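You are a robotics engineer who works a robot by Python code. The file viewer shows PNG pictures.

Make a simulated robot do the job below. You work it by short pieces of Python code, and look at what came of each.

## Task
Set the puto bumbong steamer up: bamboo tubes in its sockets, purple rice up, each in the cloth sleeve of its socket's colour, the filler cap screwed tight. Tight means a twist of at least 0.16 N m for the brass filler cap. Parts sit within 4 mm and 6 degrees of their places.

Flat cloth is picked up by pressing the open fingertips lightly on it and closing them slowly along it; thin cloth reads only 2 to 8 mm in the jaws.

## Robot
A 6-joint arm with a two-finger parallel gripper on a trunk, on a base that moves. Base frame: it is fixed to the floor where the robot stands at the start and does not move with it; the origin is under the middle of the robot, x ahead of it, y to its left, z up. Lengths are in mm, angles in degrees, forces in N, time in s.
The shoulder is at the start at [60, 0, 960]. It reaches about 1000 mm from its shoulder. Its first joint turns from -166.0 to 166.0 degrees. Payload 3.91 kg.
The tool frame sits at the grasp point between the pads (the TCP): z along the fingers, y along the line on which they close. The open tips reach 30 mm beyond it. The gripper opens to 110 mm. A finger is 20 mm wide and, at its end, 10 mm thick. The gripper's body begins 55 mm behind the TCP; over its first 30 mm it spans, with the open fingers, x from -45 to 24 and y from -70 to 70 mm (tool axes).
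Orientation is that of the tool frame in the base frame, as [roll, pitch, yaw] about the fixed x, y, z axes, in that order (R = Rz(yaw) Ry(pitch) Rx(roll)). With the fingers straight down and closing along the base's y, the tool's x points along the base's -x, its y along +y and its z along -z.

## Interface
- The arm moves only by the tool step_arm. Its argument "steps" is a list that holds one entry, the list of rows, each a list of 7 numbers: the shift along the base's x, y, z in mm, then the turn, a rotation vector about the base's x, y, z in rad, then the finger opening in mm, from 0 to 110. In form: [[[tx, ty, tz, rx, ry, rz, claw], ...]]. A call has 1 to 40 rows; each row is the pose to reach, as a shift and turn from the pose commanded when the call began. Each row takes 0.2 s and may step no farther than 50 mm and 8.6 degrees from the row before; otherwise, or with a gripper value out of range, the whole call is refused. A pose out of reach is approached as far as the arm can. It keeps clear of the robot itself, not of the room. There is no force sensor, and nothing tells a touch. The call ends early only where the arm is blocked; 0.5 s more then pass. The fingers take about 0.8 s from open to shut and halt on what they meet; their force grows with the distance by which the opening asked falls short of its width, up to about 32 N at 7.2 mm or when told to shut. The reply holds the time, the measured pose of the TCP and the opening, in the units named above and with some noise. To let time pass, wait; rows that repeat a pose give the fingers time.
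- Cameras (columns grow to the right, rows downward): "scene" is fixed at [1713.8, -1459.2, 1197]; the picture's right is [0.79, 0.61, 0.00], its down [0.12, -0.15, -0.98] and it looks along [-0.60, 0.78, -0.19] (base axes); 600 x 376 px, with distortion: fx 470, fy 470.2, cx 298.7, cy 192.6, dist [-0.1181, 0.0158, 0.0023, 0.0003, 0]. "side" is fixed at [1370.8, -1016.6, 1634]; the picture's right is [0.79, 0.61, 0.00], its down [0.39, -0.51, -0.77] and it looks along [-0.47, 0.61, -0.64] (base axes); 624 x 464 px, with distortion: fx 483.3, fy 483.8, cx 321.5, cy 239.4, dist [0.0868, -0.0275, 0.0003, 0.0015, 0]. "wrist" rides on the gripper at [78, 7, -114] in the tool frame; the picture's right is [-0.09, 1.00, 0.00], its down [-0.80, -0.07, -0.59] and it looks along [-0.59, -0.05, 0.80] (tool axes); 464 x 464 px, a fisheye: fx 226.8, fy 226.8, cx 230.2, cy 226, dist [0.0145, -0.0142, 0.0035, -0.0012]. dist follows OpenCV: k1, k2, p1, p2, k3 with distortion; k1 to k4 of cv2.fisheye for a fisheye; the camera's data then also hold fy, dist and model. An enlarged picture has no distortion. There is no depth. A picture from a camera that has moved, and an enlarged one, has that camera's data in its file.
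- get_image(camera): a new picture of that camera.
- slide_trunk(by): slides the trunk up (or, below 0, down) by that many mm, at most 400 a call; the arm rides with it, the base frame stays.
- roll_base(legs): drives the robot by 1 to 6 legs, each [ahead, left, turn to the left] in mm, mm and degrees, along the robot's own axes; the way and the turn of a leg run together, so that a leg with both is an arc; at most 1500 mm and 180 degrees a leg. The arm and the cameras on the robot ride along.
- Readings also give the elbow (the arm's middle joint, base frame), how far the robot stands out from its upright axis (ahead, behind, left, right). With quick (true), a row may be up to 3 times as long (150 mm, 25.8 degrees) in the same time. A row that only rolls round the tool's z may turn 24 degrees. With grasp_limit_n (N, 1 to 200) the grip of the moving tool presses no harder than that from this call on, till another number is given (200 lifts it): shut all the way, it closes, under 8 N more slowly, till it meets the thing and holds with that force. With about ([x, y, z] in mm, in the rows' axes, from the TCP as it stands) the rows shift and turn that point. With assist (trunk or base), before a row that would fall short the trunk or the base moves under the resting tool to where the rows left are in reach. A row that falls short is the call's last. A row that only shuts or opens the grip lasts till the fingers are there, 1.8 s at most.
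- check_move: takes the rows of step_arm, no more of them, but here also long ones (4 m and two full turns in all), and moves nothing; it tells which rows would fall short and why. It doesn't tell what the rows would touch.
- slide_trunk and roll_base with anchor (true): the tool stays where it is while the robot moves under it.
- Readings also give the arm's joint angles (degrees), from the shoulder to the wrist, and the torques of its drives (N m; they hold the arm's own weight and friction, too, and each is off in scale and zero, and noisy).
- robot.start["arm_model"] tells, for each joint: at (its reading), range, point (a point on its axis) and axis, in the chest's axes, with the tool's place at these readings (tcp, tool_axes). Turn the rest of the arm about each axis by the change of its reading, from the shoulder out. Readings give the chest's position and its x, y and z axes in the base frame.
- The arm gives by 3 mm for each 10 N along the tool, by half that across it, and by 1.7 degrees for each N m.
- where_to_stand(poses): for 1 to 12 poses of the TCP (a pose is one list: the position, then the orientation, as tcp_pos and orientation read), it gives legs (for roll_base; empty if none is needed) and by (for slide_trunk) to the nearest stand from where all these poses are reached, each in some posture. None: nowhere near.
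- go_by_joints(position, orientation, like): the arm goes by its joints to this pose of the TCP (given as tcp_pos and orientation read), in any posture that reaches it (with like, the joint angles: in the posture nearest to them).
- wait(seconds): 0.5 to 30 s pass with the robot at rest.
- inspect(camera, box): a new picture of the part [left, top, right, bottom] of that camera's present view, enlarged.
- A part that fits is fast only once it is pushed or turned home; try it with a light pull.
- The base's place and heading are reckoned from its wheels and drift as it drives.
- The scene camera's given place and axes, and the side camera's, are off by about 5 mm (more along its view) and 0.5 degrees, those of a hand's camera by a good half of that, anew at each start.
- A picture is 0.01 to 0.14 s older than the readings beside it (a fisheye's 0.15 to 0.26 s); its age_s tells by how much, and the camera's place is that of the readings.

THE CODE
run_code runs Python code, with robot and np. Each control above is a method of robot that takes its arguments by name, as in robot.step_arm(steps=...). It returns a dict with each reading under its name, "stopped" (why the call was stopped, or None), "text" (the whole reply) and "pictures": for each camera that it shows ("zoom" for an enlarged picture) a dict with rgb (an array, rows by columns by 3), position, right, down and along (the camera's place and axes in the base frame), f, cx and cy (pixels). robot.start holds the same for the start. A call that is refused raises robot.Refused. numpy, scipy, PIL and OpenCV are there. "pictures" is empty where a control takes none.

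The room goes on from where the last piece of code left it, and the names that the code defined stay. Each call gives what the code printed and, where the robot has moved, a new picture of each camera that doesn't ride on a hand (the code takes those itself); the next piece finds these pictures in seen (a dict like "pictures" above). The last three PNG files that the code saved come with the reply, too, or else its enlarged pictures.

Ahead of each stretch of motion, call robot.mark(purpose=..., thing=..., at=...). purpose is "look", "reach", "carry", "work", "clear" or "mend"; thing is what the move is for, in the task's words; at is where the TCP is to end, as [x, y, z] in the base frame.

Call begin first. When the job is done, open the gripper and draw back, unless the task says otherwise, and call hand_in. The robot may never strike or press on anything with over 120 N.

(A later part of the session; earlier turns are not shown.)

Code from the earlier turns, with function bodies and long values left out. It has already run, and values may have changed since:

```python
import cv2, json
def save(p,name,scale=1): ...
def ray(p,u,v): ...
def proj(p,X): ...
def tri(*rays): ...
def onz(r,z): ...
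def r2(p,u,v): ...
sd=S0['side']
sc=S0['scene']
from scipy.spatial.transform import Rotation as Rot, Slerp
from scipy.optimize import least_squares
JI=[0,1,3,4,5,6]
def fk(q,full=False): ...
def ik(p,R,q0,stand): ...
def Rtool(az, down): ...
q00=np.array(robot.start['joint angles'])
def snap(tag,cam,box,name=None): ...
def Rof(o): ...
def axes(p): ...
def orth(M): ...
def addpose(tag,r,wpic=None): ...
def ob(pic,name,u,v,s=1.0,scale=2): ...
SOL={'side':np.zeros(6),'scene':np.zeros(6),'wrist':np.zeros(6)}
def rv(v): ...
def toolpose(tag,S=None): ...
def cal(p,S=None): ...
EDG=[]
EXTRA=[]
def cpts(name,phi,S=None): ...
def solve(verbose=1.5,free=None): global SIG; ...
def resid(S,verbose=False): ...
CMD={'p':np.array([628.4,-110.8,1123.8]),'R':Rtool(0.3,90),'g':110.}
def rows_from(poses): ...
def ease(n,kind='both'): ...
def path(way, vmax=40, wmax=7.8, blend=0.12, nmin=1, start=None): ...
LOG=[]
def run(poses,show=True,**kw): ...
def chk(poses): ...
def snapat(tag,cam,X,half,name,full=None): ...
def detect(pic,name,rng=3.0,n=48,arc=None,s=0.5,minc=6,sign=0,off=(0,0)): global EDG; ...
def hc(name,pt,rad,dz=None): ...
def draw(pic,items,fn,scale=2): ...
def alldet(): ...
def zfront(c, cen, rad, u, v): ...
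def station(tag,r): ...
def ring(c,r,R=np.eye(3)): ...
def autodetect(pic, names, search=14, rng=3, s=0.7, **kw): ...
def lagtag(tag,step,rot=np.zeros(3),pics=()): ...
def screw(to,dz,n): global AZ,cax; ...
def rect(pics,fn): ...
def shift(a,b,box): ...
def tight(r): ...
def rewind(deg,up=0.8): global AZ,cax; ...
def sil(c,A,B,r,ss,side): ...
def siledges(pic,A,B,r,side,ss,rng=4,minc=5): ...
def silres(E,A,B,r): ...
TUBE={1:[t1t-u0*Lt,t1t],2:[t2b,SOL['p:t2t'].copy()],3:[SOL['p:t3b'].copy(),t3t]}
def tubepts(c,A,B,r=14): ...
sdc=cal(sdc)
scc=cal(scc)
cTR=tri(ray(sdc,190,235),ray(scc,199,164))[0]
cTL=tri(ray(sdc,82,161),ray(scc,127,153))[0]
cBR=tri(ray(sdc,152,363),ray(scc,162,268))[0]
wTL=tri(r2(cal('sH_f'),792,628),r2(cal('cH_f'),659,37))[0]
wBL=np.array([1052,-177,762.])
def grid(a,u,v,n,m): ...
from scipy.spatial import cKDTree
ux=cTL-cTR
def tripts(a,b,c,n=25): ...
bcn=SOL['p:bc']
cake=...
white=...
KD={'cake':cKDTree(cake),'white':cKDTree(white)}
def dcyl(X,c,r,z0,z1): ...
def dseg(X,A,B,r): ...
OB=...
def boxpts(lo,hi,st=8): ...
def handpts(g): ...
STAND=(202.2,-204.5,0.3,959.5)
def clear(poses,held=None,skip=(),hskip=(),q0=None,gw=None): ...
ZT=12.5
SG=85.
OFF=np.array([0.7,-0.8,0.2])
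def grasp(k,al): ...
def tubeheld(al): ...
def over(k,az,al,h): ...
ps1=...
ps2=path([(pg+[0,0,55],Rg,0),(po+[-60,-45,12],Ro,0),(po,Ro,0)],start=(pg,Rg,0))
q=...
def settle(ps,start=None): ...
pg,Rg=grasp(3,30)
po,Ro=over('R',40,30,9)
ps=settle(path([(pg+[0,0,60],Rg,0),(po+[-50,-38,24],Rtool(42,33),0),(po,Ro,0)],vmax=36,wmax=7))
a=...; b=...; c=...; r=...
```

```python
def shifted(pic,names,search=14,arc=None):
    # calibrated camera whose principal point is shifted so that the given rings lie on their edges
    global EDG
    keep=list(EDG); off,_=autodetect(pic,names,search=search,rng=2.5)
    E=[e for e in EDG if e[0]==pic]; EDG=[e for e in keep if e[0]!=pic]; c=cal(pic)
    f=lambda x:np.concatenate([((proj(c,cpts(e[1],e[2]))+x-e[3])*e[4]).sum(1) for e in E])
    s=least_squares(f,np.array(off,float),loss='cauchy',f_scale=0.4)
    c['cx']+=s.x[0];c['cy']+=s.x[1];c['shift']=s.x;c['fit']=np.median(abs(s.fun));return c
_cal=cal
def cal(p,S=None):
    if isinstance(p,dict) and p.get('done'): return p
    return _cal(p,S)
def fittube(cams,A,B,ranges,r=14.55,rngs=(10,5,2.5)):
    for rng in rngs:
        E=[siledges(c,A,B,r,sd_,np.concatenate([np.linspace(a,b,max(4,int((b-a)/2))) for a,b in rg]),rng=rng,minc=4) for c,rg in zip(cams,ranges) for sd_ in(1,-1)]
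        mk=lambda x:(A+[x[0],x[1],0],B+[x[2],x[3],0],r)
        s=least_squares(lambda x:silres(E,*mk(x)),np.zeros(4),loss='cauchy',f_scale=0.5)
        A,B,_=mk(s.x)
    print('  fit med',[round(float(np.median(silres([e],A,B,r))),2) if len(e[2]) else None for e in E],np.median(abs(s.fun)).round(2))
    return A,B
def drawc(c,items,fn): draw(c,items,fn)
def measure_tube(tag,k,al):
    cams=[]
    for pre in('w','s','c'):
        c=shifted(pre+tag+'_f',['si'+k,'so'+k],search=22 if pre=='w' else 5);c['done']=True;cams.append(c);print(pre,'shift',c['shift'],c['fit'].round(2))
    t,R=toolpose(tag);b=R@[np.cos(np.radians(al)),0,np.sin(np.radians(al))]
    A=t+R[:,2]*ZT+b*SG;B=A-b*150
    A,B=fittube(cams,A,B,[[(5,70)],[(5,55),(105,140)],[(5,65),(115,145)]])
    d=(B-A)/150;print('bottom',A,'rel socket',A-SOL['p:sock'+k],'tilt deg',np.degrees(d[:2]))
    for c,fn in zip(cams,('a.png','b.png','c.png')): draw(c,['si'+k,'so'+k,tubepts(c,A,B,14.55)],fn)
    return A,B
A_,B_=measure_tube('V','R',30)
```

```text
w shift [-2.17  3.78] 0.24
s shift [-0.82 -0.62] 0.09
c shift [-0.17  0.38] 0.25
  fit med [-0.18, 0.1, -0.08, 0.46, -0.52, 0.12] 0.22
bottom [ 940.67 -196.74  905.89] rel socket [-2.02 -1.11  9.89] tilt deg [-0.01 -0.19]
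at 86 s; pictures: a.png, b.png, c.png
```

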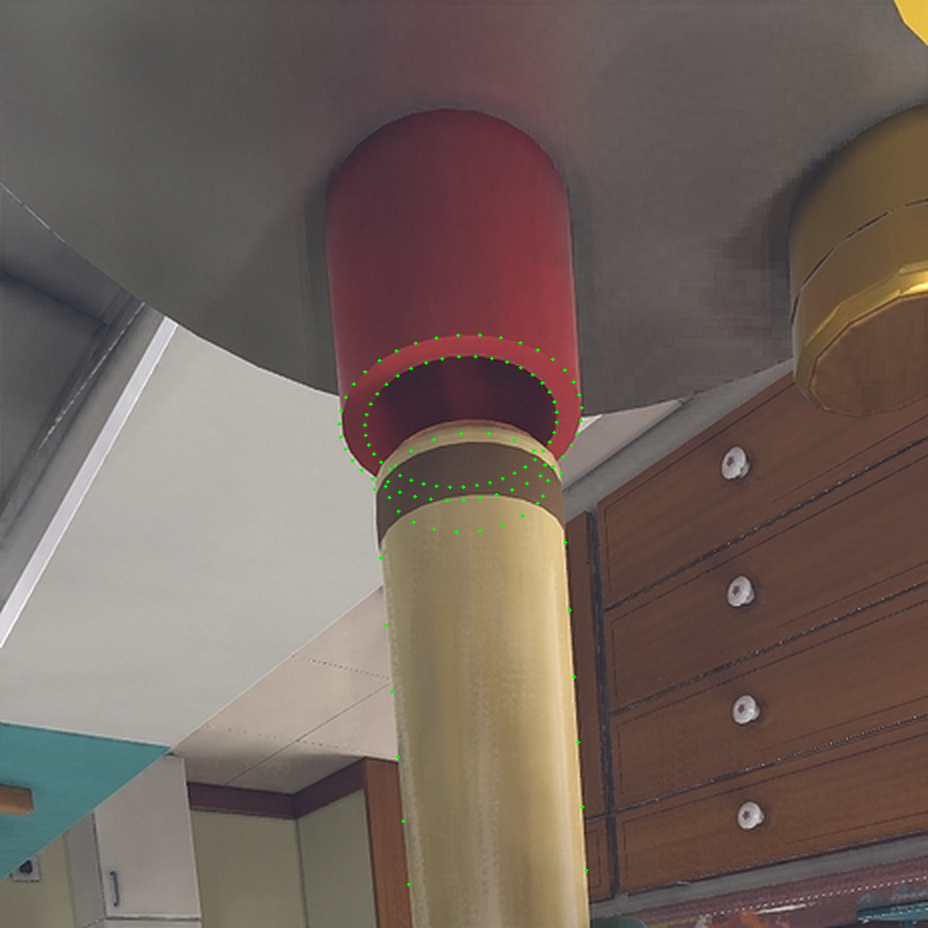

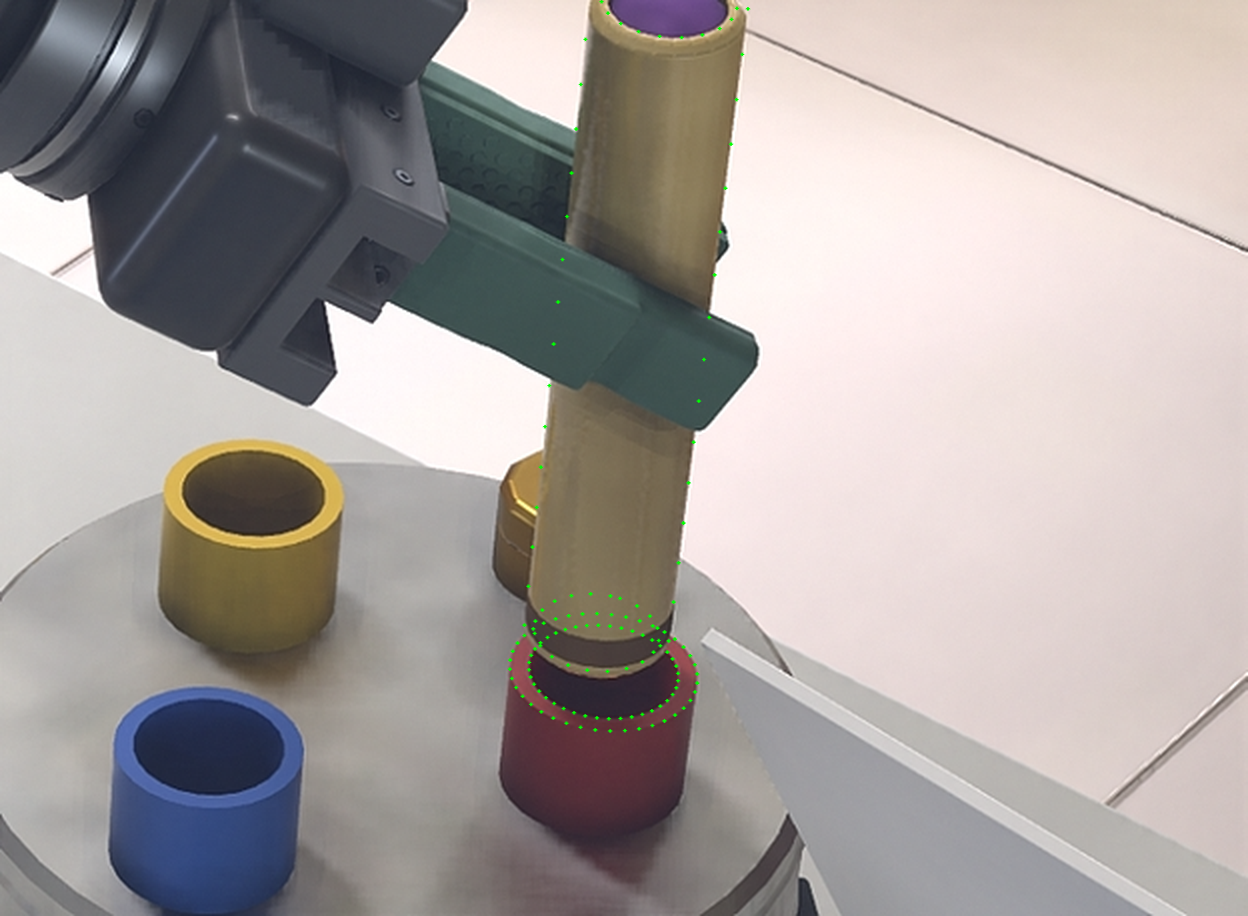

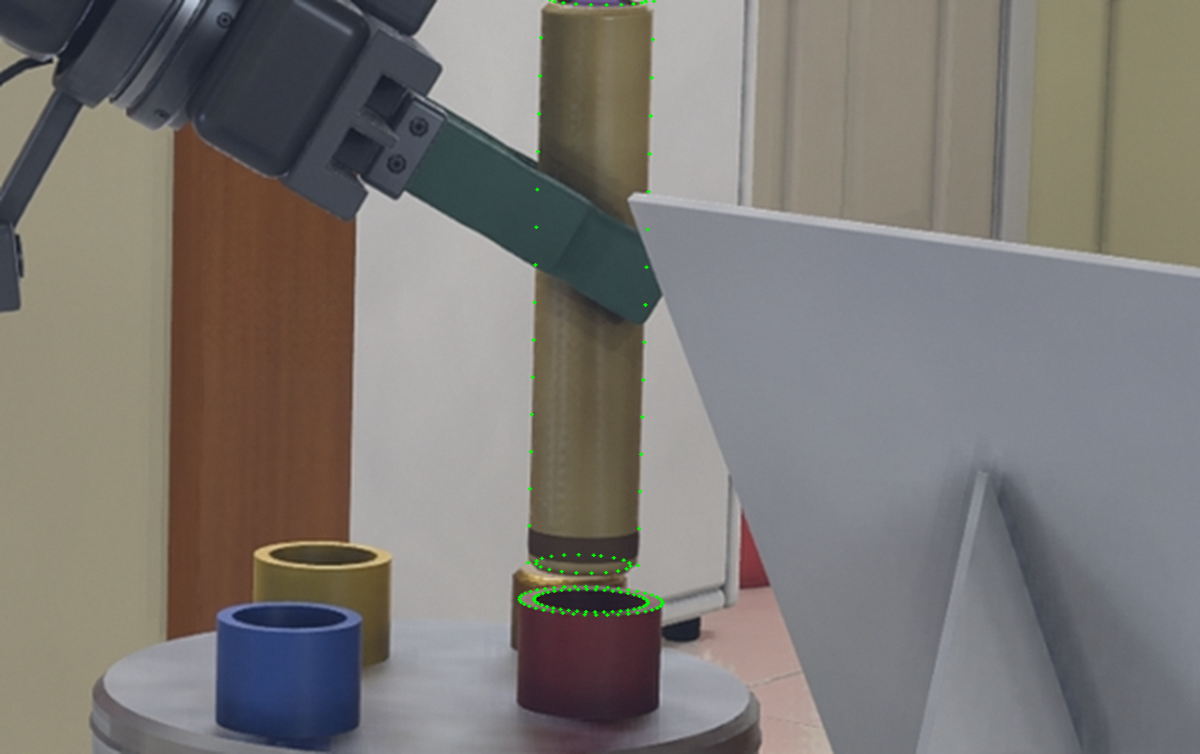

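```python
def force(r,r0,pt=np.zeros(3)):
    q=np.array(r['joint angles']);T,Rt,pts=fk(q,True);X=T+Rt@pt;J=[]
    for i in JI:
        q2=q.copy();q2[i]+=0.01;T2,R2=fk(q2);J.append((T2+R2@pt-X)/np.radians(0.01)/1000)
    J=np.array(J);dt=(np.array(r['joint torques'])-np.array(r0['joint torques']))[JI];w=1/np.array([.6,.9,.45,.2,.2,.05])
    return np.linalg.lstsq(J*w[:,None],-dt*w,rcond=None)[0]
def bpt(al): return np.array([0,0,ZT])+SG*np.array([np.cos(np.radians(al)),0,np.sin(np.radians(al))])
def insert(k,A,al,h):
    d=SOL['p:sock'+k]-A;p0=CMD['p']+[d[0],d[1],0];R=CMD['R'];r0=LOG[-1][1]
    zs=[-h*0.2,-h*0.5,-h+1.5,-h-1.5,-h-4.5]
    ps=[(CMD['p']+(p0-CMD['p'])*min(1,0.7*(i+1))+[0,0,z_],R,0) for i,z_ in enumerate(zs)]
    r=run(ps);F=force(r,r0,bpt(al));print('F',F)
    if F[2]>7: return r
    r=run(path([(p0+[0,0,-h-28-1.5],R,0)],vmax=6.5));print('F',force(r,r0,bpt(al)))
    return r
r=insert('R',A_,30,9)
station('W',r);X=SOL['p:sockR']
a=snapat('W','wrist',X+[0,0,15],75,'wW_f');b=snapat('W','side',X+[0,0,50],52,'sW_f');c=snapat('W','scene',X+[0,0,50],50,'cW_f')
save(a,'a.png',2);save(b,'b.png',2);save(c,'c.png',2)
```

```text
t 87.7 tcp [935.7, -201.4, 982.1] err [-0.02 -0.73 -0.45] rot err [0.19 0.16 0.03] grip 27.9 
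  q [9.4, 41.8, 0.0, 68.5, 67.5, 45.3, -89.3] tau [-0.81, -25.46, 0.36, -8.4, 0.4, -0.04, 0.03] chest [202.3, -206.2, 960.1] []
F [ 0.7   0.19 -1.03]
t 89.1 tcp [935.7, -201.6, 960.9] err [-0.02 -0.93  3.35] rot err [ 0.24 -0.06 -0.04] grip 27.9 
  q [9.7, 43.6, 0.0, 69.3, 70.2, 44.5, -93.3] tau [-1.04, -18.36, 0.33, -4.6, -0.37, -0.19, -0.05] chest [201.5, -206.2, 960.3] []
F [-1.3  -0.61  9.7 ]
at 89 s; pictures: scene, side, a.png, b.png, c.png
```

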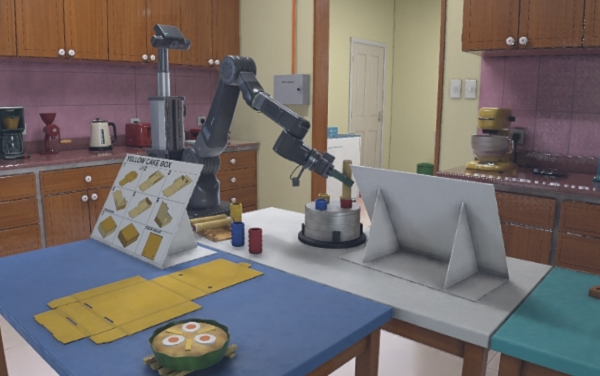

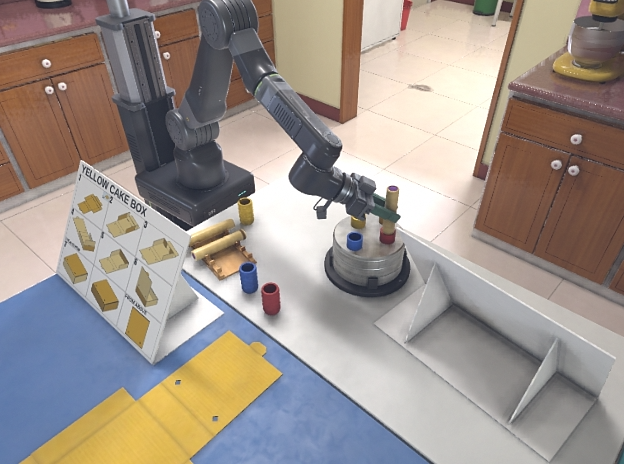

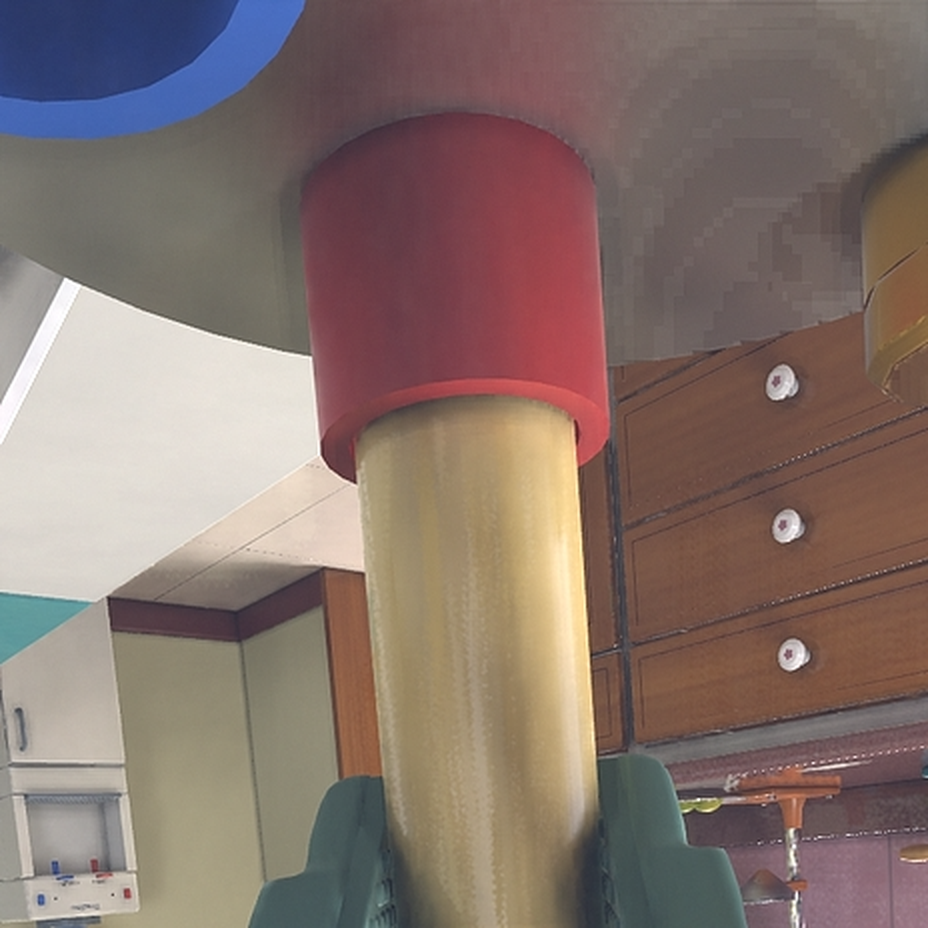

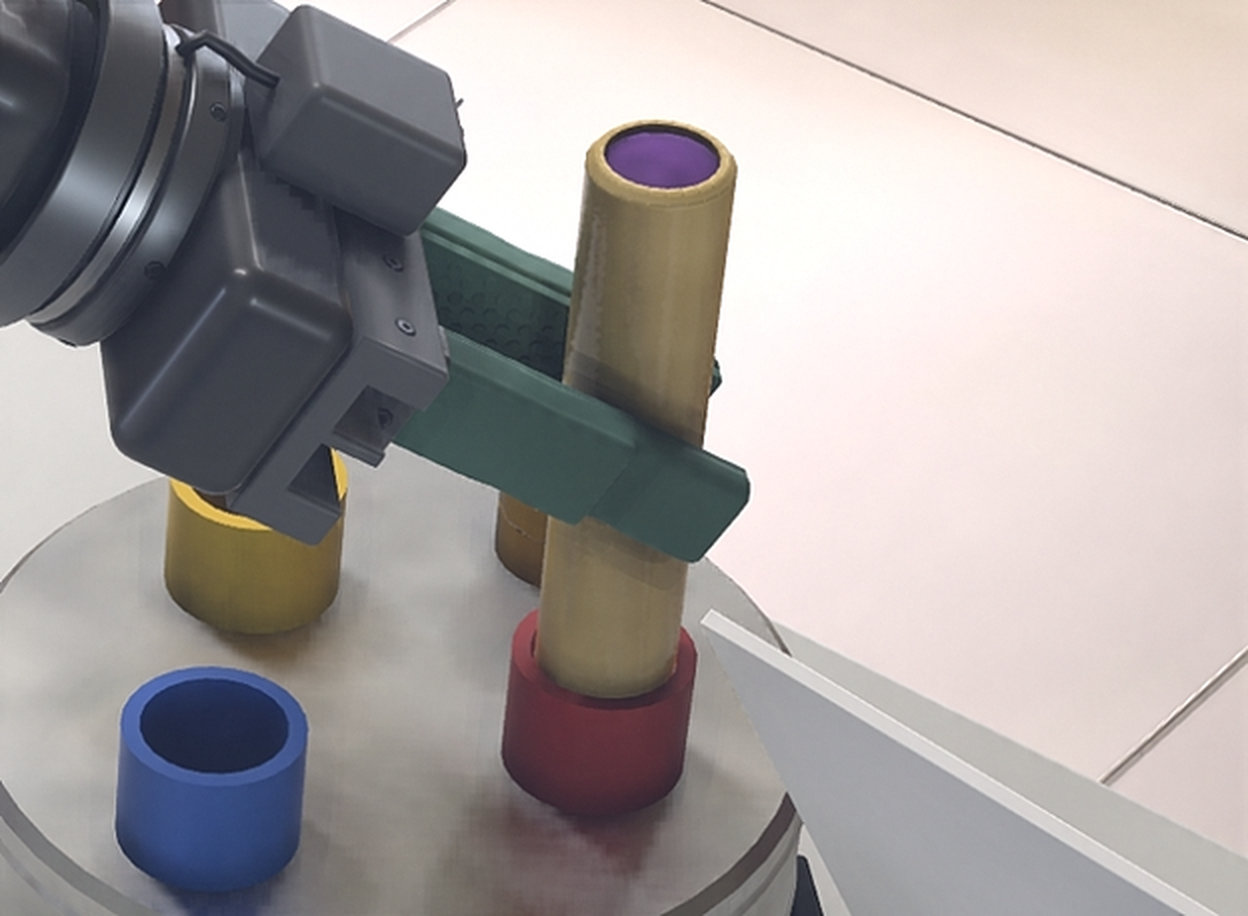

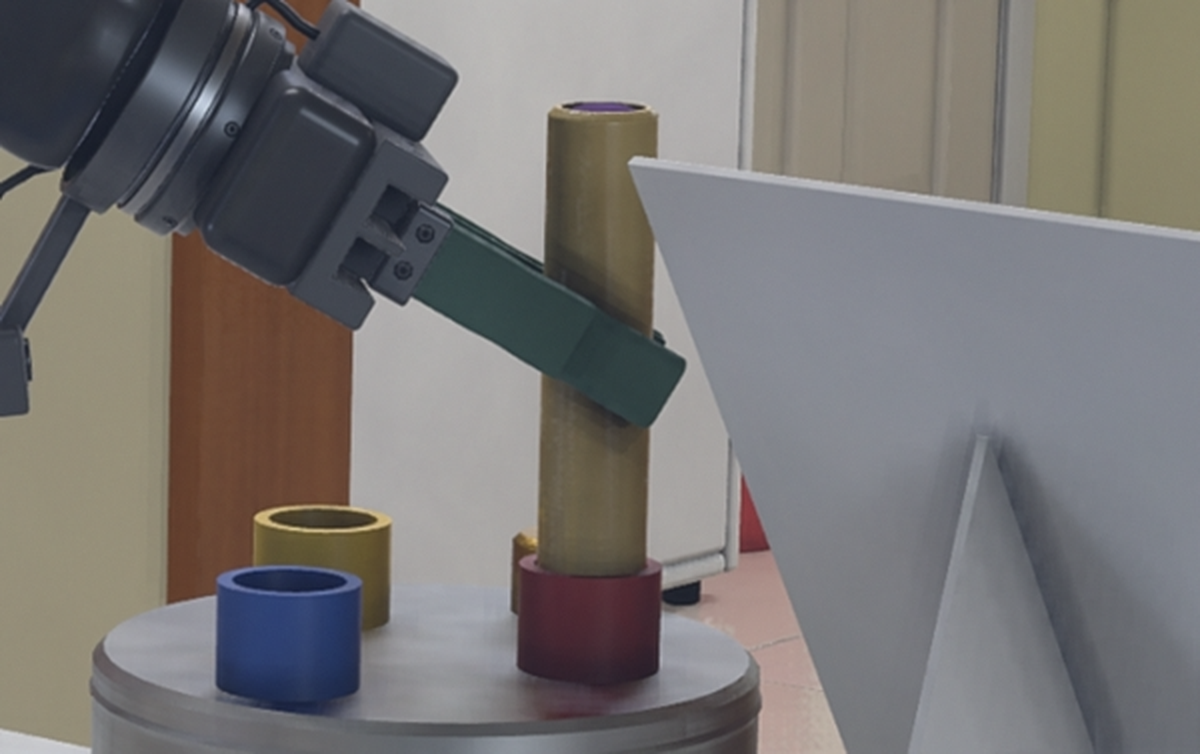

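```python
X,e=tri(r2(cal('sW_f'),662,156),r2(cal('cW_f'),603,106));print(X,e,X-SOL['p:sockR'])
# depth of the socket floor from the steam hole seen earlier
print('floor',tri(r2(cal('wH_R'),299,502),r2(cal('wD_s'),311,407),(SOL['p:sockR'],np.array([0,0,1.]))))
```

```text
[ 942.41 -195.65 1018.32] [0.1, 0.1] [ -0.28  -0.03 122.31]
floor (array([ 942.75, -195.7 ,  868.3 ]), [0.1, 0.1, 0.1])
at 89 s; pictures: none, as the robot has not moved
```

```python
def placed(kt,k):
    OB.pop('tube%d'%kt);OB['up'+k]=lambda X,k=k:dcyl(X,SOL['p:sock'+k],14.5,868,1018.3)
def letgo():
    R=CMD['R'];h=R[:,2]*[1,1,0];h/=np.linalg.norm(h)
    robot.mark(purpose='clear',thing='bamboo tube',at=[round(float(v)) for v in CMD['p']-h*48+[0,0,12]])
    ps=[(CMD['p'],R,46.)]+path([(CMD['p']-h*48+[0,0,12],R,46)],vmax=22,start=(CMD['p'],R,46))
    clear(ps);return run(ps)
placed(3,'R');r=letgo()
OFF=np.array([1.0,-0.8,-0.4])
pg,Rg=grasp(1,30)
ps=settle(path([(pg-Rg[:,2]*30+[20,10,95],Rtool(73,115),46),(pg-Rg[:,2]*12+[0,0,30],Rg,46),(pg,Rg,46)]))
clear(ps)
```

```text
n 5 hand {'sockR': (38.5, 0), 'upR': (7.9, 1)} held {}
  q min [ 10.  40.   0.  69.  70.  44. -96.] max [ 14.  44.   0.  74.  71.  47. -93.] step [1. 1. 0. 2. 0. 1. 1.] end [ 14.  40.   0.  74.  71.  47. -96.]
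t 91.0 tcp [898.6, -231.9, 967.9] err [-0.35 -0.37 -1.65] rot err [ 0.32  0.01 -0.07] grip 46.2 
  q [13.8, 39.9, 0.0, 74.5, 71.0, 47.6, -96.8] tau [-0.16, -22.91, 0.37, -7.49, 0.35, 0.18, 0.07] chest [202.1, -206.2, 960.1] []
n 22 hand {'table': (8.6, 21), 'sockB': (39.9, 4), 'sockY': (39.0, 3), 'slY': (17.7, 21), 'tube1': (7.3, 18), 'tube2': (10.0, 21), 'upR': (22.3, 0)} held {}
  q min [  2.  16.   0.  75. -76.  31. -96.] max [ 14.  39.   0. 137.  69.  52. -12.] step [ 2.  5.  0.  5. 10.  6.  9.] end [ 12.  37.   0. 137. -76.  31. -12.]
at 91 s; pictures: scene, side
```

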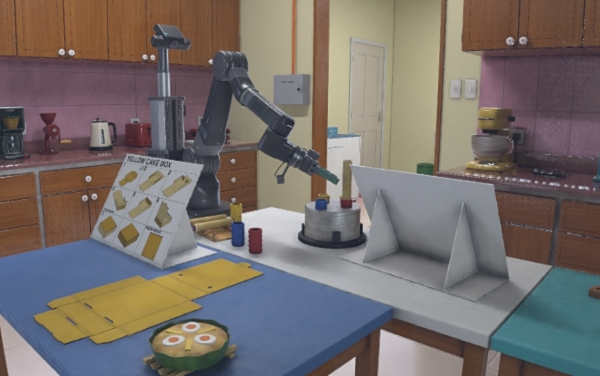

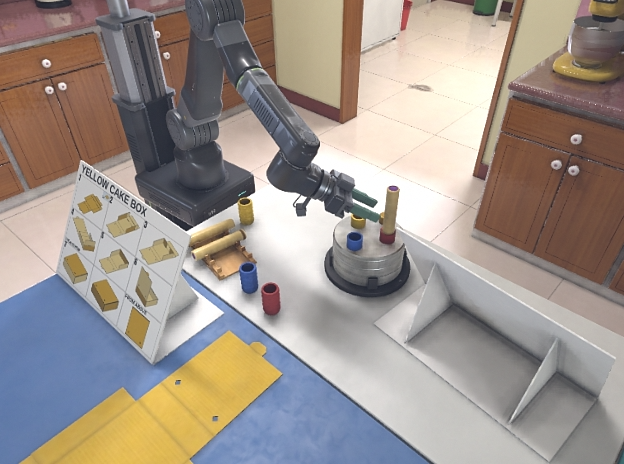

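```python
snap('0','side',[180,205,280,285],'s_tubes2')
sh=shift('s_tubes','s_tubes2',(100,70,410,240));print('rack shift px',sh)
robot.mark(purpose='reach',thing='bamboo tube',at=[round(float(v)) for v in pg])
if np.abs(sh).max()<3:
    r=run(ps)
    station('X',r)
    a=snapat('X','wrist',pg+[0,-15,-10],110,'wX_f')
    b=snapat('X','side',pg,52,'sX_f')
    save(a,'a.png',2);save(b,'b.png',2)
```

```text
rack shift px [-0.27 -0.26]
t 95.6 tcp [500.7, -374.1, 799.3] err [ 0.65 -0.23  0.2 ] rot err [ 0.16  0.23 -0.2 ] grip 46.2 
  q [11.7, 36.9, 0.0, 136.2, -74.9, 31.0, -13.7] tau [-1.02, -14.54, 0.35, -0.39, -0.11, 0.48, 0.03] chest [201.4, -206.2, 960.1] []
at 96 s; pictures: scene, side, a.png, b.png
```

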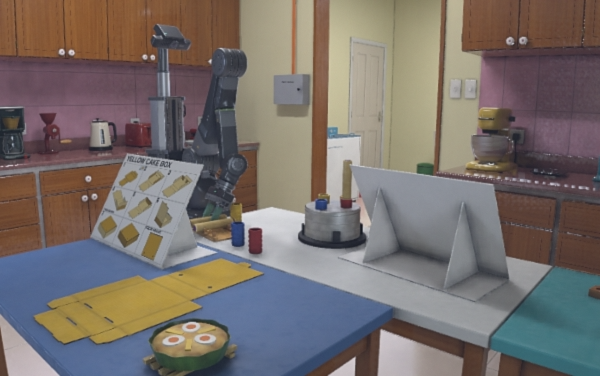

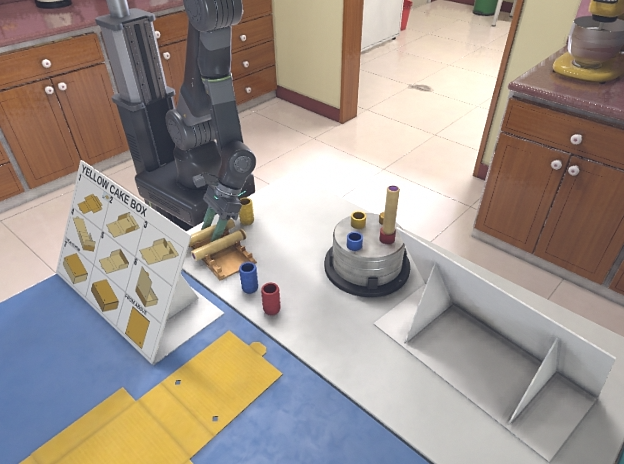

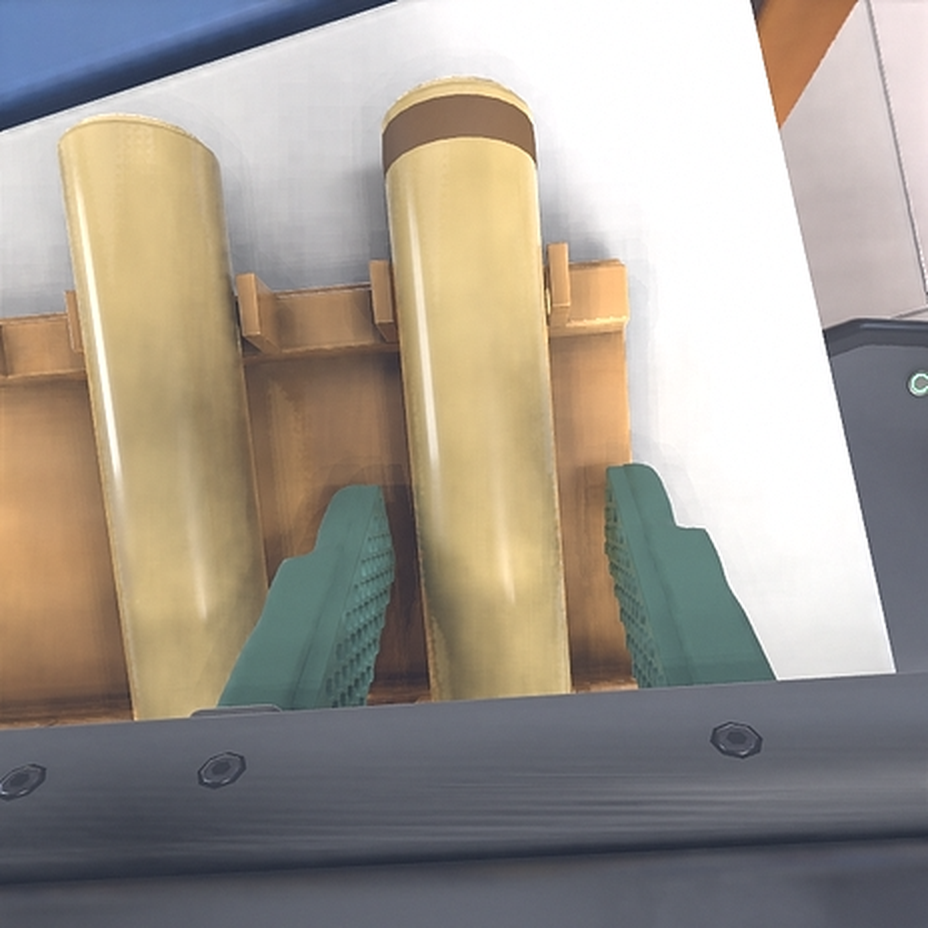

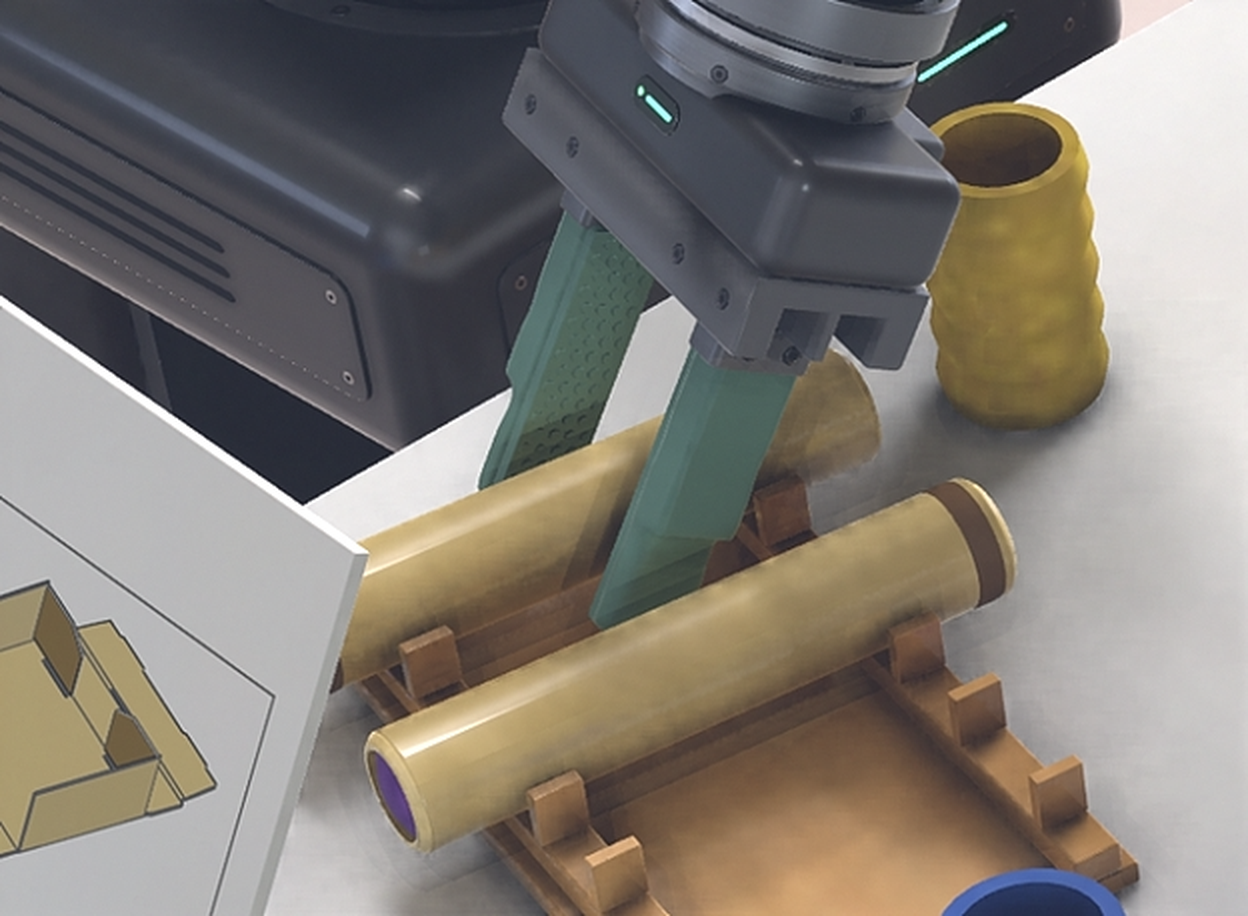

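```python
r=run([(CMD['p'],CMD['R'],0.)])
OFF=np.array([-0.2,-1.2,0.3])
po,Ro=over('B',40,30,9)
robot.mark(purpose='carry',thing='bamboo tube',at=[round(float(v)) for v in po-[0,0,37]])
ps=settle(path([(pg+[0,0,65],Rg,0),(po+[-45,-22,20],Rtool(42,33),0),(po,Ro,0)],vmax=36,wmax=7))
clear(ps,tubeheld(30),skip=['tube1'],gw=29)
def hover(tag,k,al):
    station(tag,r);X=SOL['p:sock'+k]
    snapat(tag,'wrist',X+[0,0,25],75,'w%s_f'%tag);snapat(tag,'side',X+[0,0,55],52,'s%s_f'%tag);snapat(tag,'scene',X+[0,0,60],50,'c%s_f'%tag)
    return measure_tube(tag,k,al)
if 26<r['grip_width']<31:
    r=run(ps)
    A_,B_=hover('Y','B',30)
```

```text
t 96.7 tcp [500.6, -374.1, 798.9] err [ 0.55 -0.23 -0.2 ] rot err [ 0.    0.   -0.15] grip 27.9 
  q [11.8, 37.1, 0.0, 136.4, -75.9, 31.0, -12.8] tau [-0.75, -14.22, 0.38, -0.63, -0.23, 0.36, 0.08] chest [201.3, -206.1, 960.1] []
n 24 hand {'table': (14.6, 0), 'slY': (20.8, 0), 'tube2': (19.7, 0)} held {'table': (20.3, 0), 'steamer': (36.7, 23), 'sockB': (8.7, 23), 'slY': (30.7, 3), 'tube2': (34.5, 0)}
  q min [  7.  20.   0.  74. -74.  31. -94.] max [ 21.  38.   0. 136.  68.  57. -15.] step [ 2.  4.  0.  5. 10.  3.  8.] end [ 18.  38.   0.  74.  68.  52. -94.]
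t 101.9 tcp [885.7, -270.1, 995.1] err [ 0.77  0.36 -0.84] rot err [-0.08  0.33  0.16] grip 27.9 
  q [17.8, 37.6, 0.0, 73.2, 67.2, 52.3, -93.9] tau [-0.91, -22.87, 0.31, -8.18, 0.48, 0.01, 0.08] chest [202.1, -206.4, 960.1] []
w shift [1.31 4.8 ] 0.37
s shift [-0.18 -0.2 ] 0.08
c shift [-0.38  0.45] 0.24
  fit med [-0.66, 0.39, 0.01, 0.23, -0.25, 0.06] 0.33
bottom [ 893.14 -264.3   903.79] rel socket [0.12 0.4  7.81] tilt deg [0.23 0.11]
at 102 s; pictures: scene, side, a.png, b.png, c.png
```

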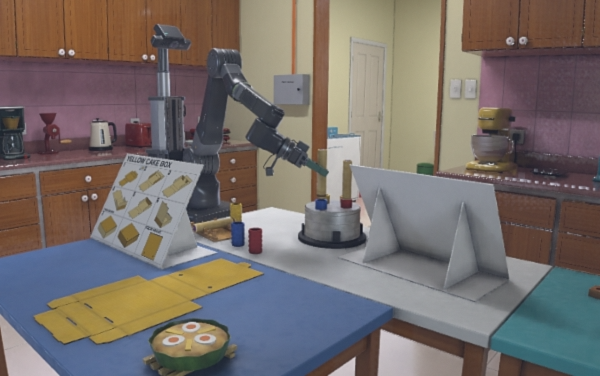

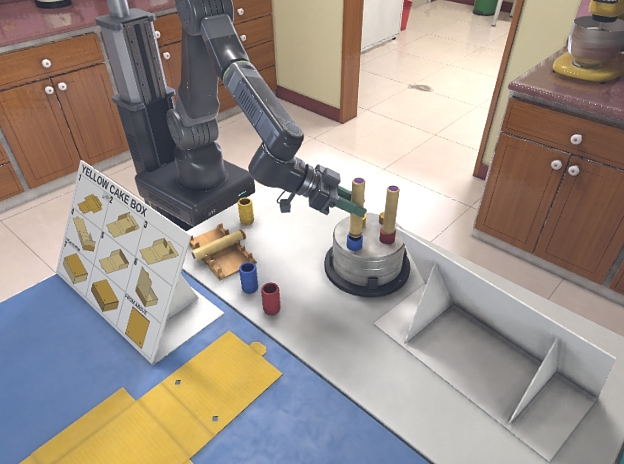

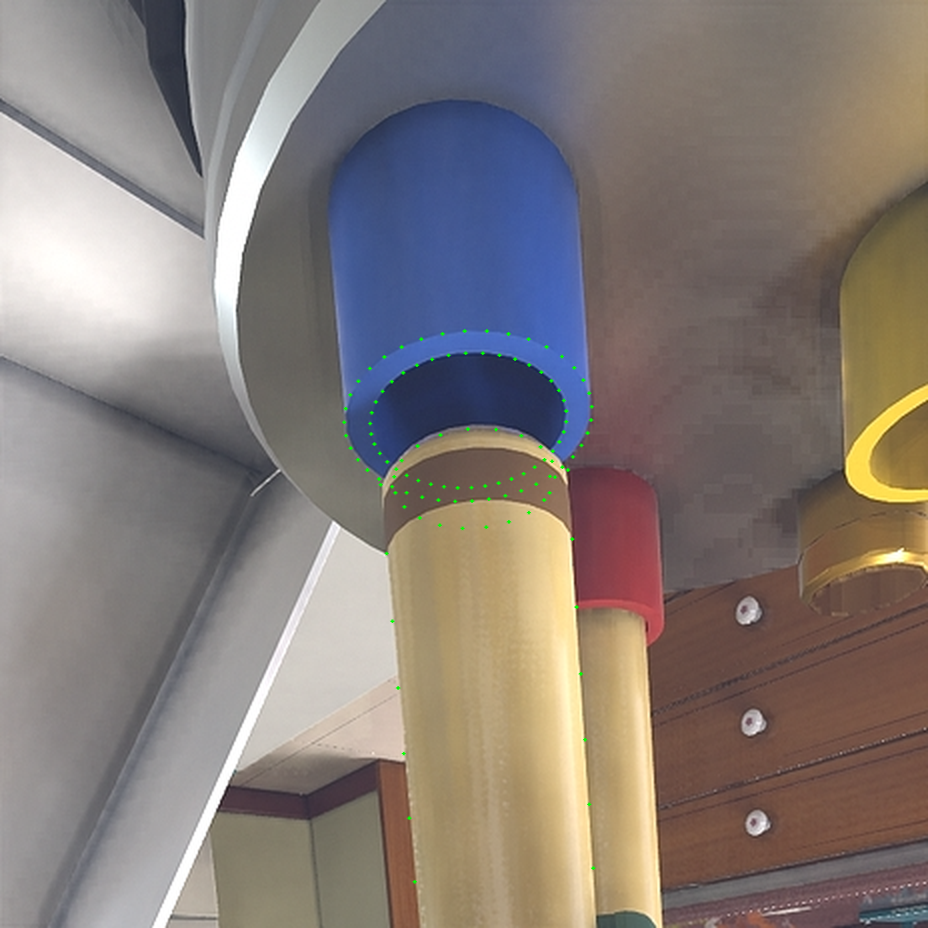

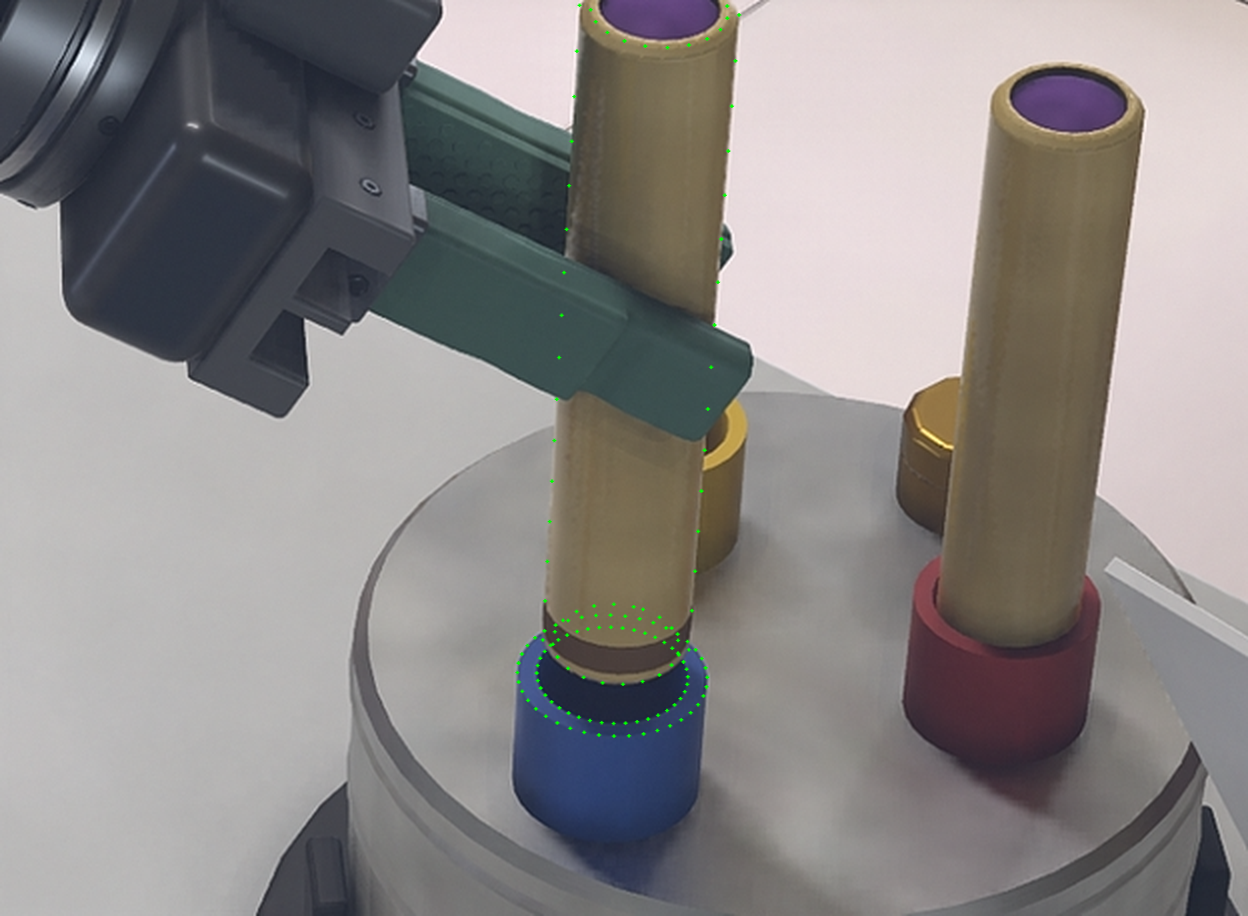

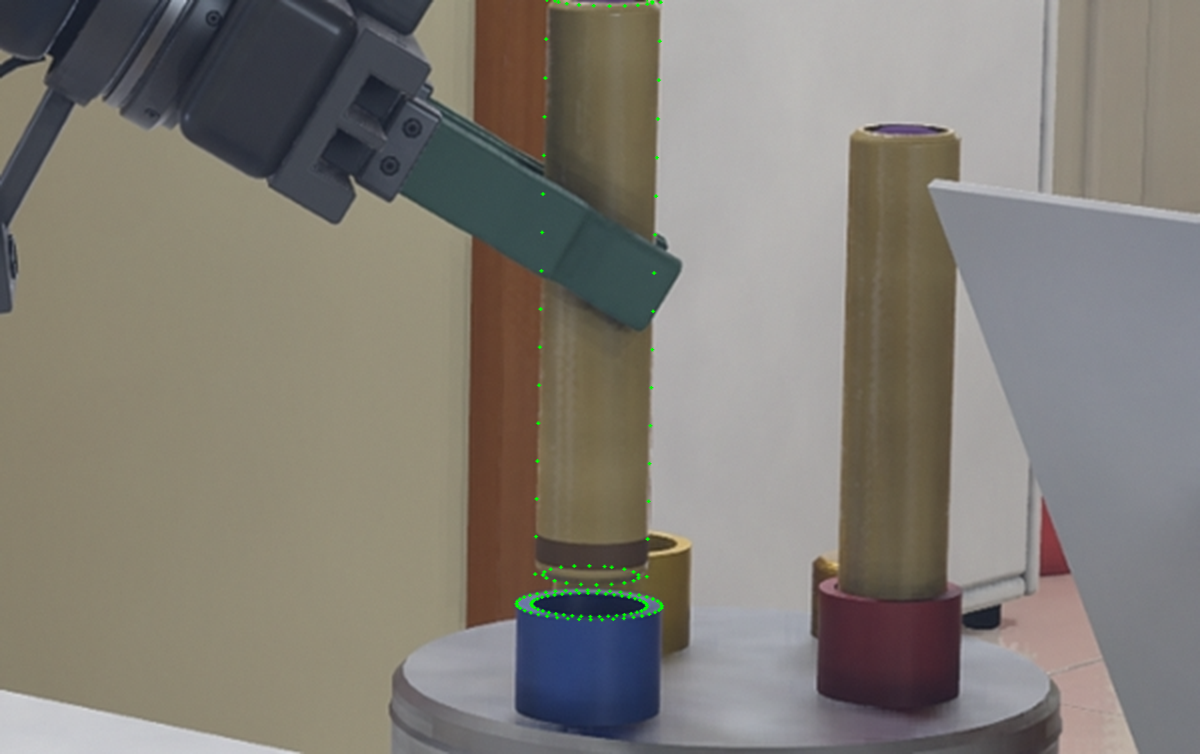

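```python
r=insert('B',A_,30,8.5)
SOL['r_t']=np.array([11.0]);EXTRA.append(lambda S:(S['r_t'][0]-11)/1)
def purple(pic,X0):
    c=cal(pic);im=c['rgb'].astype(int);m=((im[...,2]-im[...,1]>28)&(im[...,0]-im[...,1]>10)).astype(np.uint8)
    n,lab,st,ce=cv2.connectedComponentsWithStats(m);u=proj(c,X0)[0]
    i=min([j for j in range(1,n) if st[j,4]>25],key=lambda j:np.linalg.norm(ce[j]-u));return ray(c,*ce[i])
def seated(tag,k):
    station(tag,r);X=SOL['p:sock'+k]
    b=snapat(tag,'side',X+[0,0,60],52,'s%s_f'%tag);c=snapat(tag,'scene',X+[0,0,60],50,'c%s_f'%tag)
    save(b,'b.png',2);save(c,'c.png',2)
    T_,e=tri(purple('s%s_f'%tag,X+[0,0,122]),purple('c%s_f'%tag,X+[0,0,122]));print('top rel socket',T_-X,e)
print(tri(purple('sW_f',SOL['p:sockR']+[0,0,122]),purple('cW_f',SOL['p:sockR']+[0,0,122]))[0]-SOL['p:sockR'])
seated('Z','B')
```

```text
t 103.3 tcp [885.1, -272.3, 982.4] err [ 0.29 -1.43 -0.54] rot err [-0.19  0.23  0.1 ] grip 27.9 
  q [18.0, 38.5, 0.0, 73.9, 68.3, 51.9, -96.0] tau [-0.72, -23.15, 0.33, -7.5, 0.54, 0.1, 0.05] chest [202.1, -206.4, 960.1] []
F [0.22 0.01 0.38]
t 104.7 tcp [886.5, -271.6, 959.2] err [ 1.69 -0.73  1.26] rot err [0.02 0.28 0.45] grip 27.9 
  q [18.2, 40.8, 0.0, 74.5, 70.5, 51.2, -99.4] tau [-0.67, -21.89, 0.35, -6.64, 0.34, 0.01, -0.03] chest [201.9, -206.4, 960.1] []
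F [-0.5   0.1   2.88]
[  0.16  -0.9  122.26]
top rel socket [  1.67  -0.36 122.26] [0.0, 0.0]
at 105 s; pictures: scene, side, b.png, c.png
```

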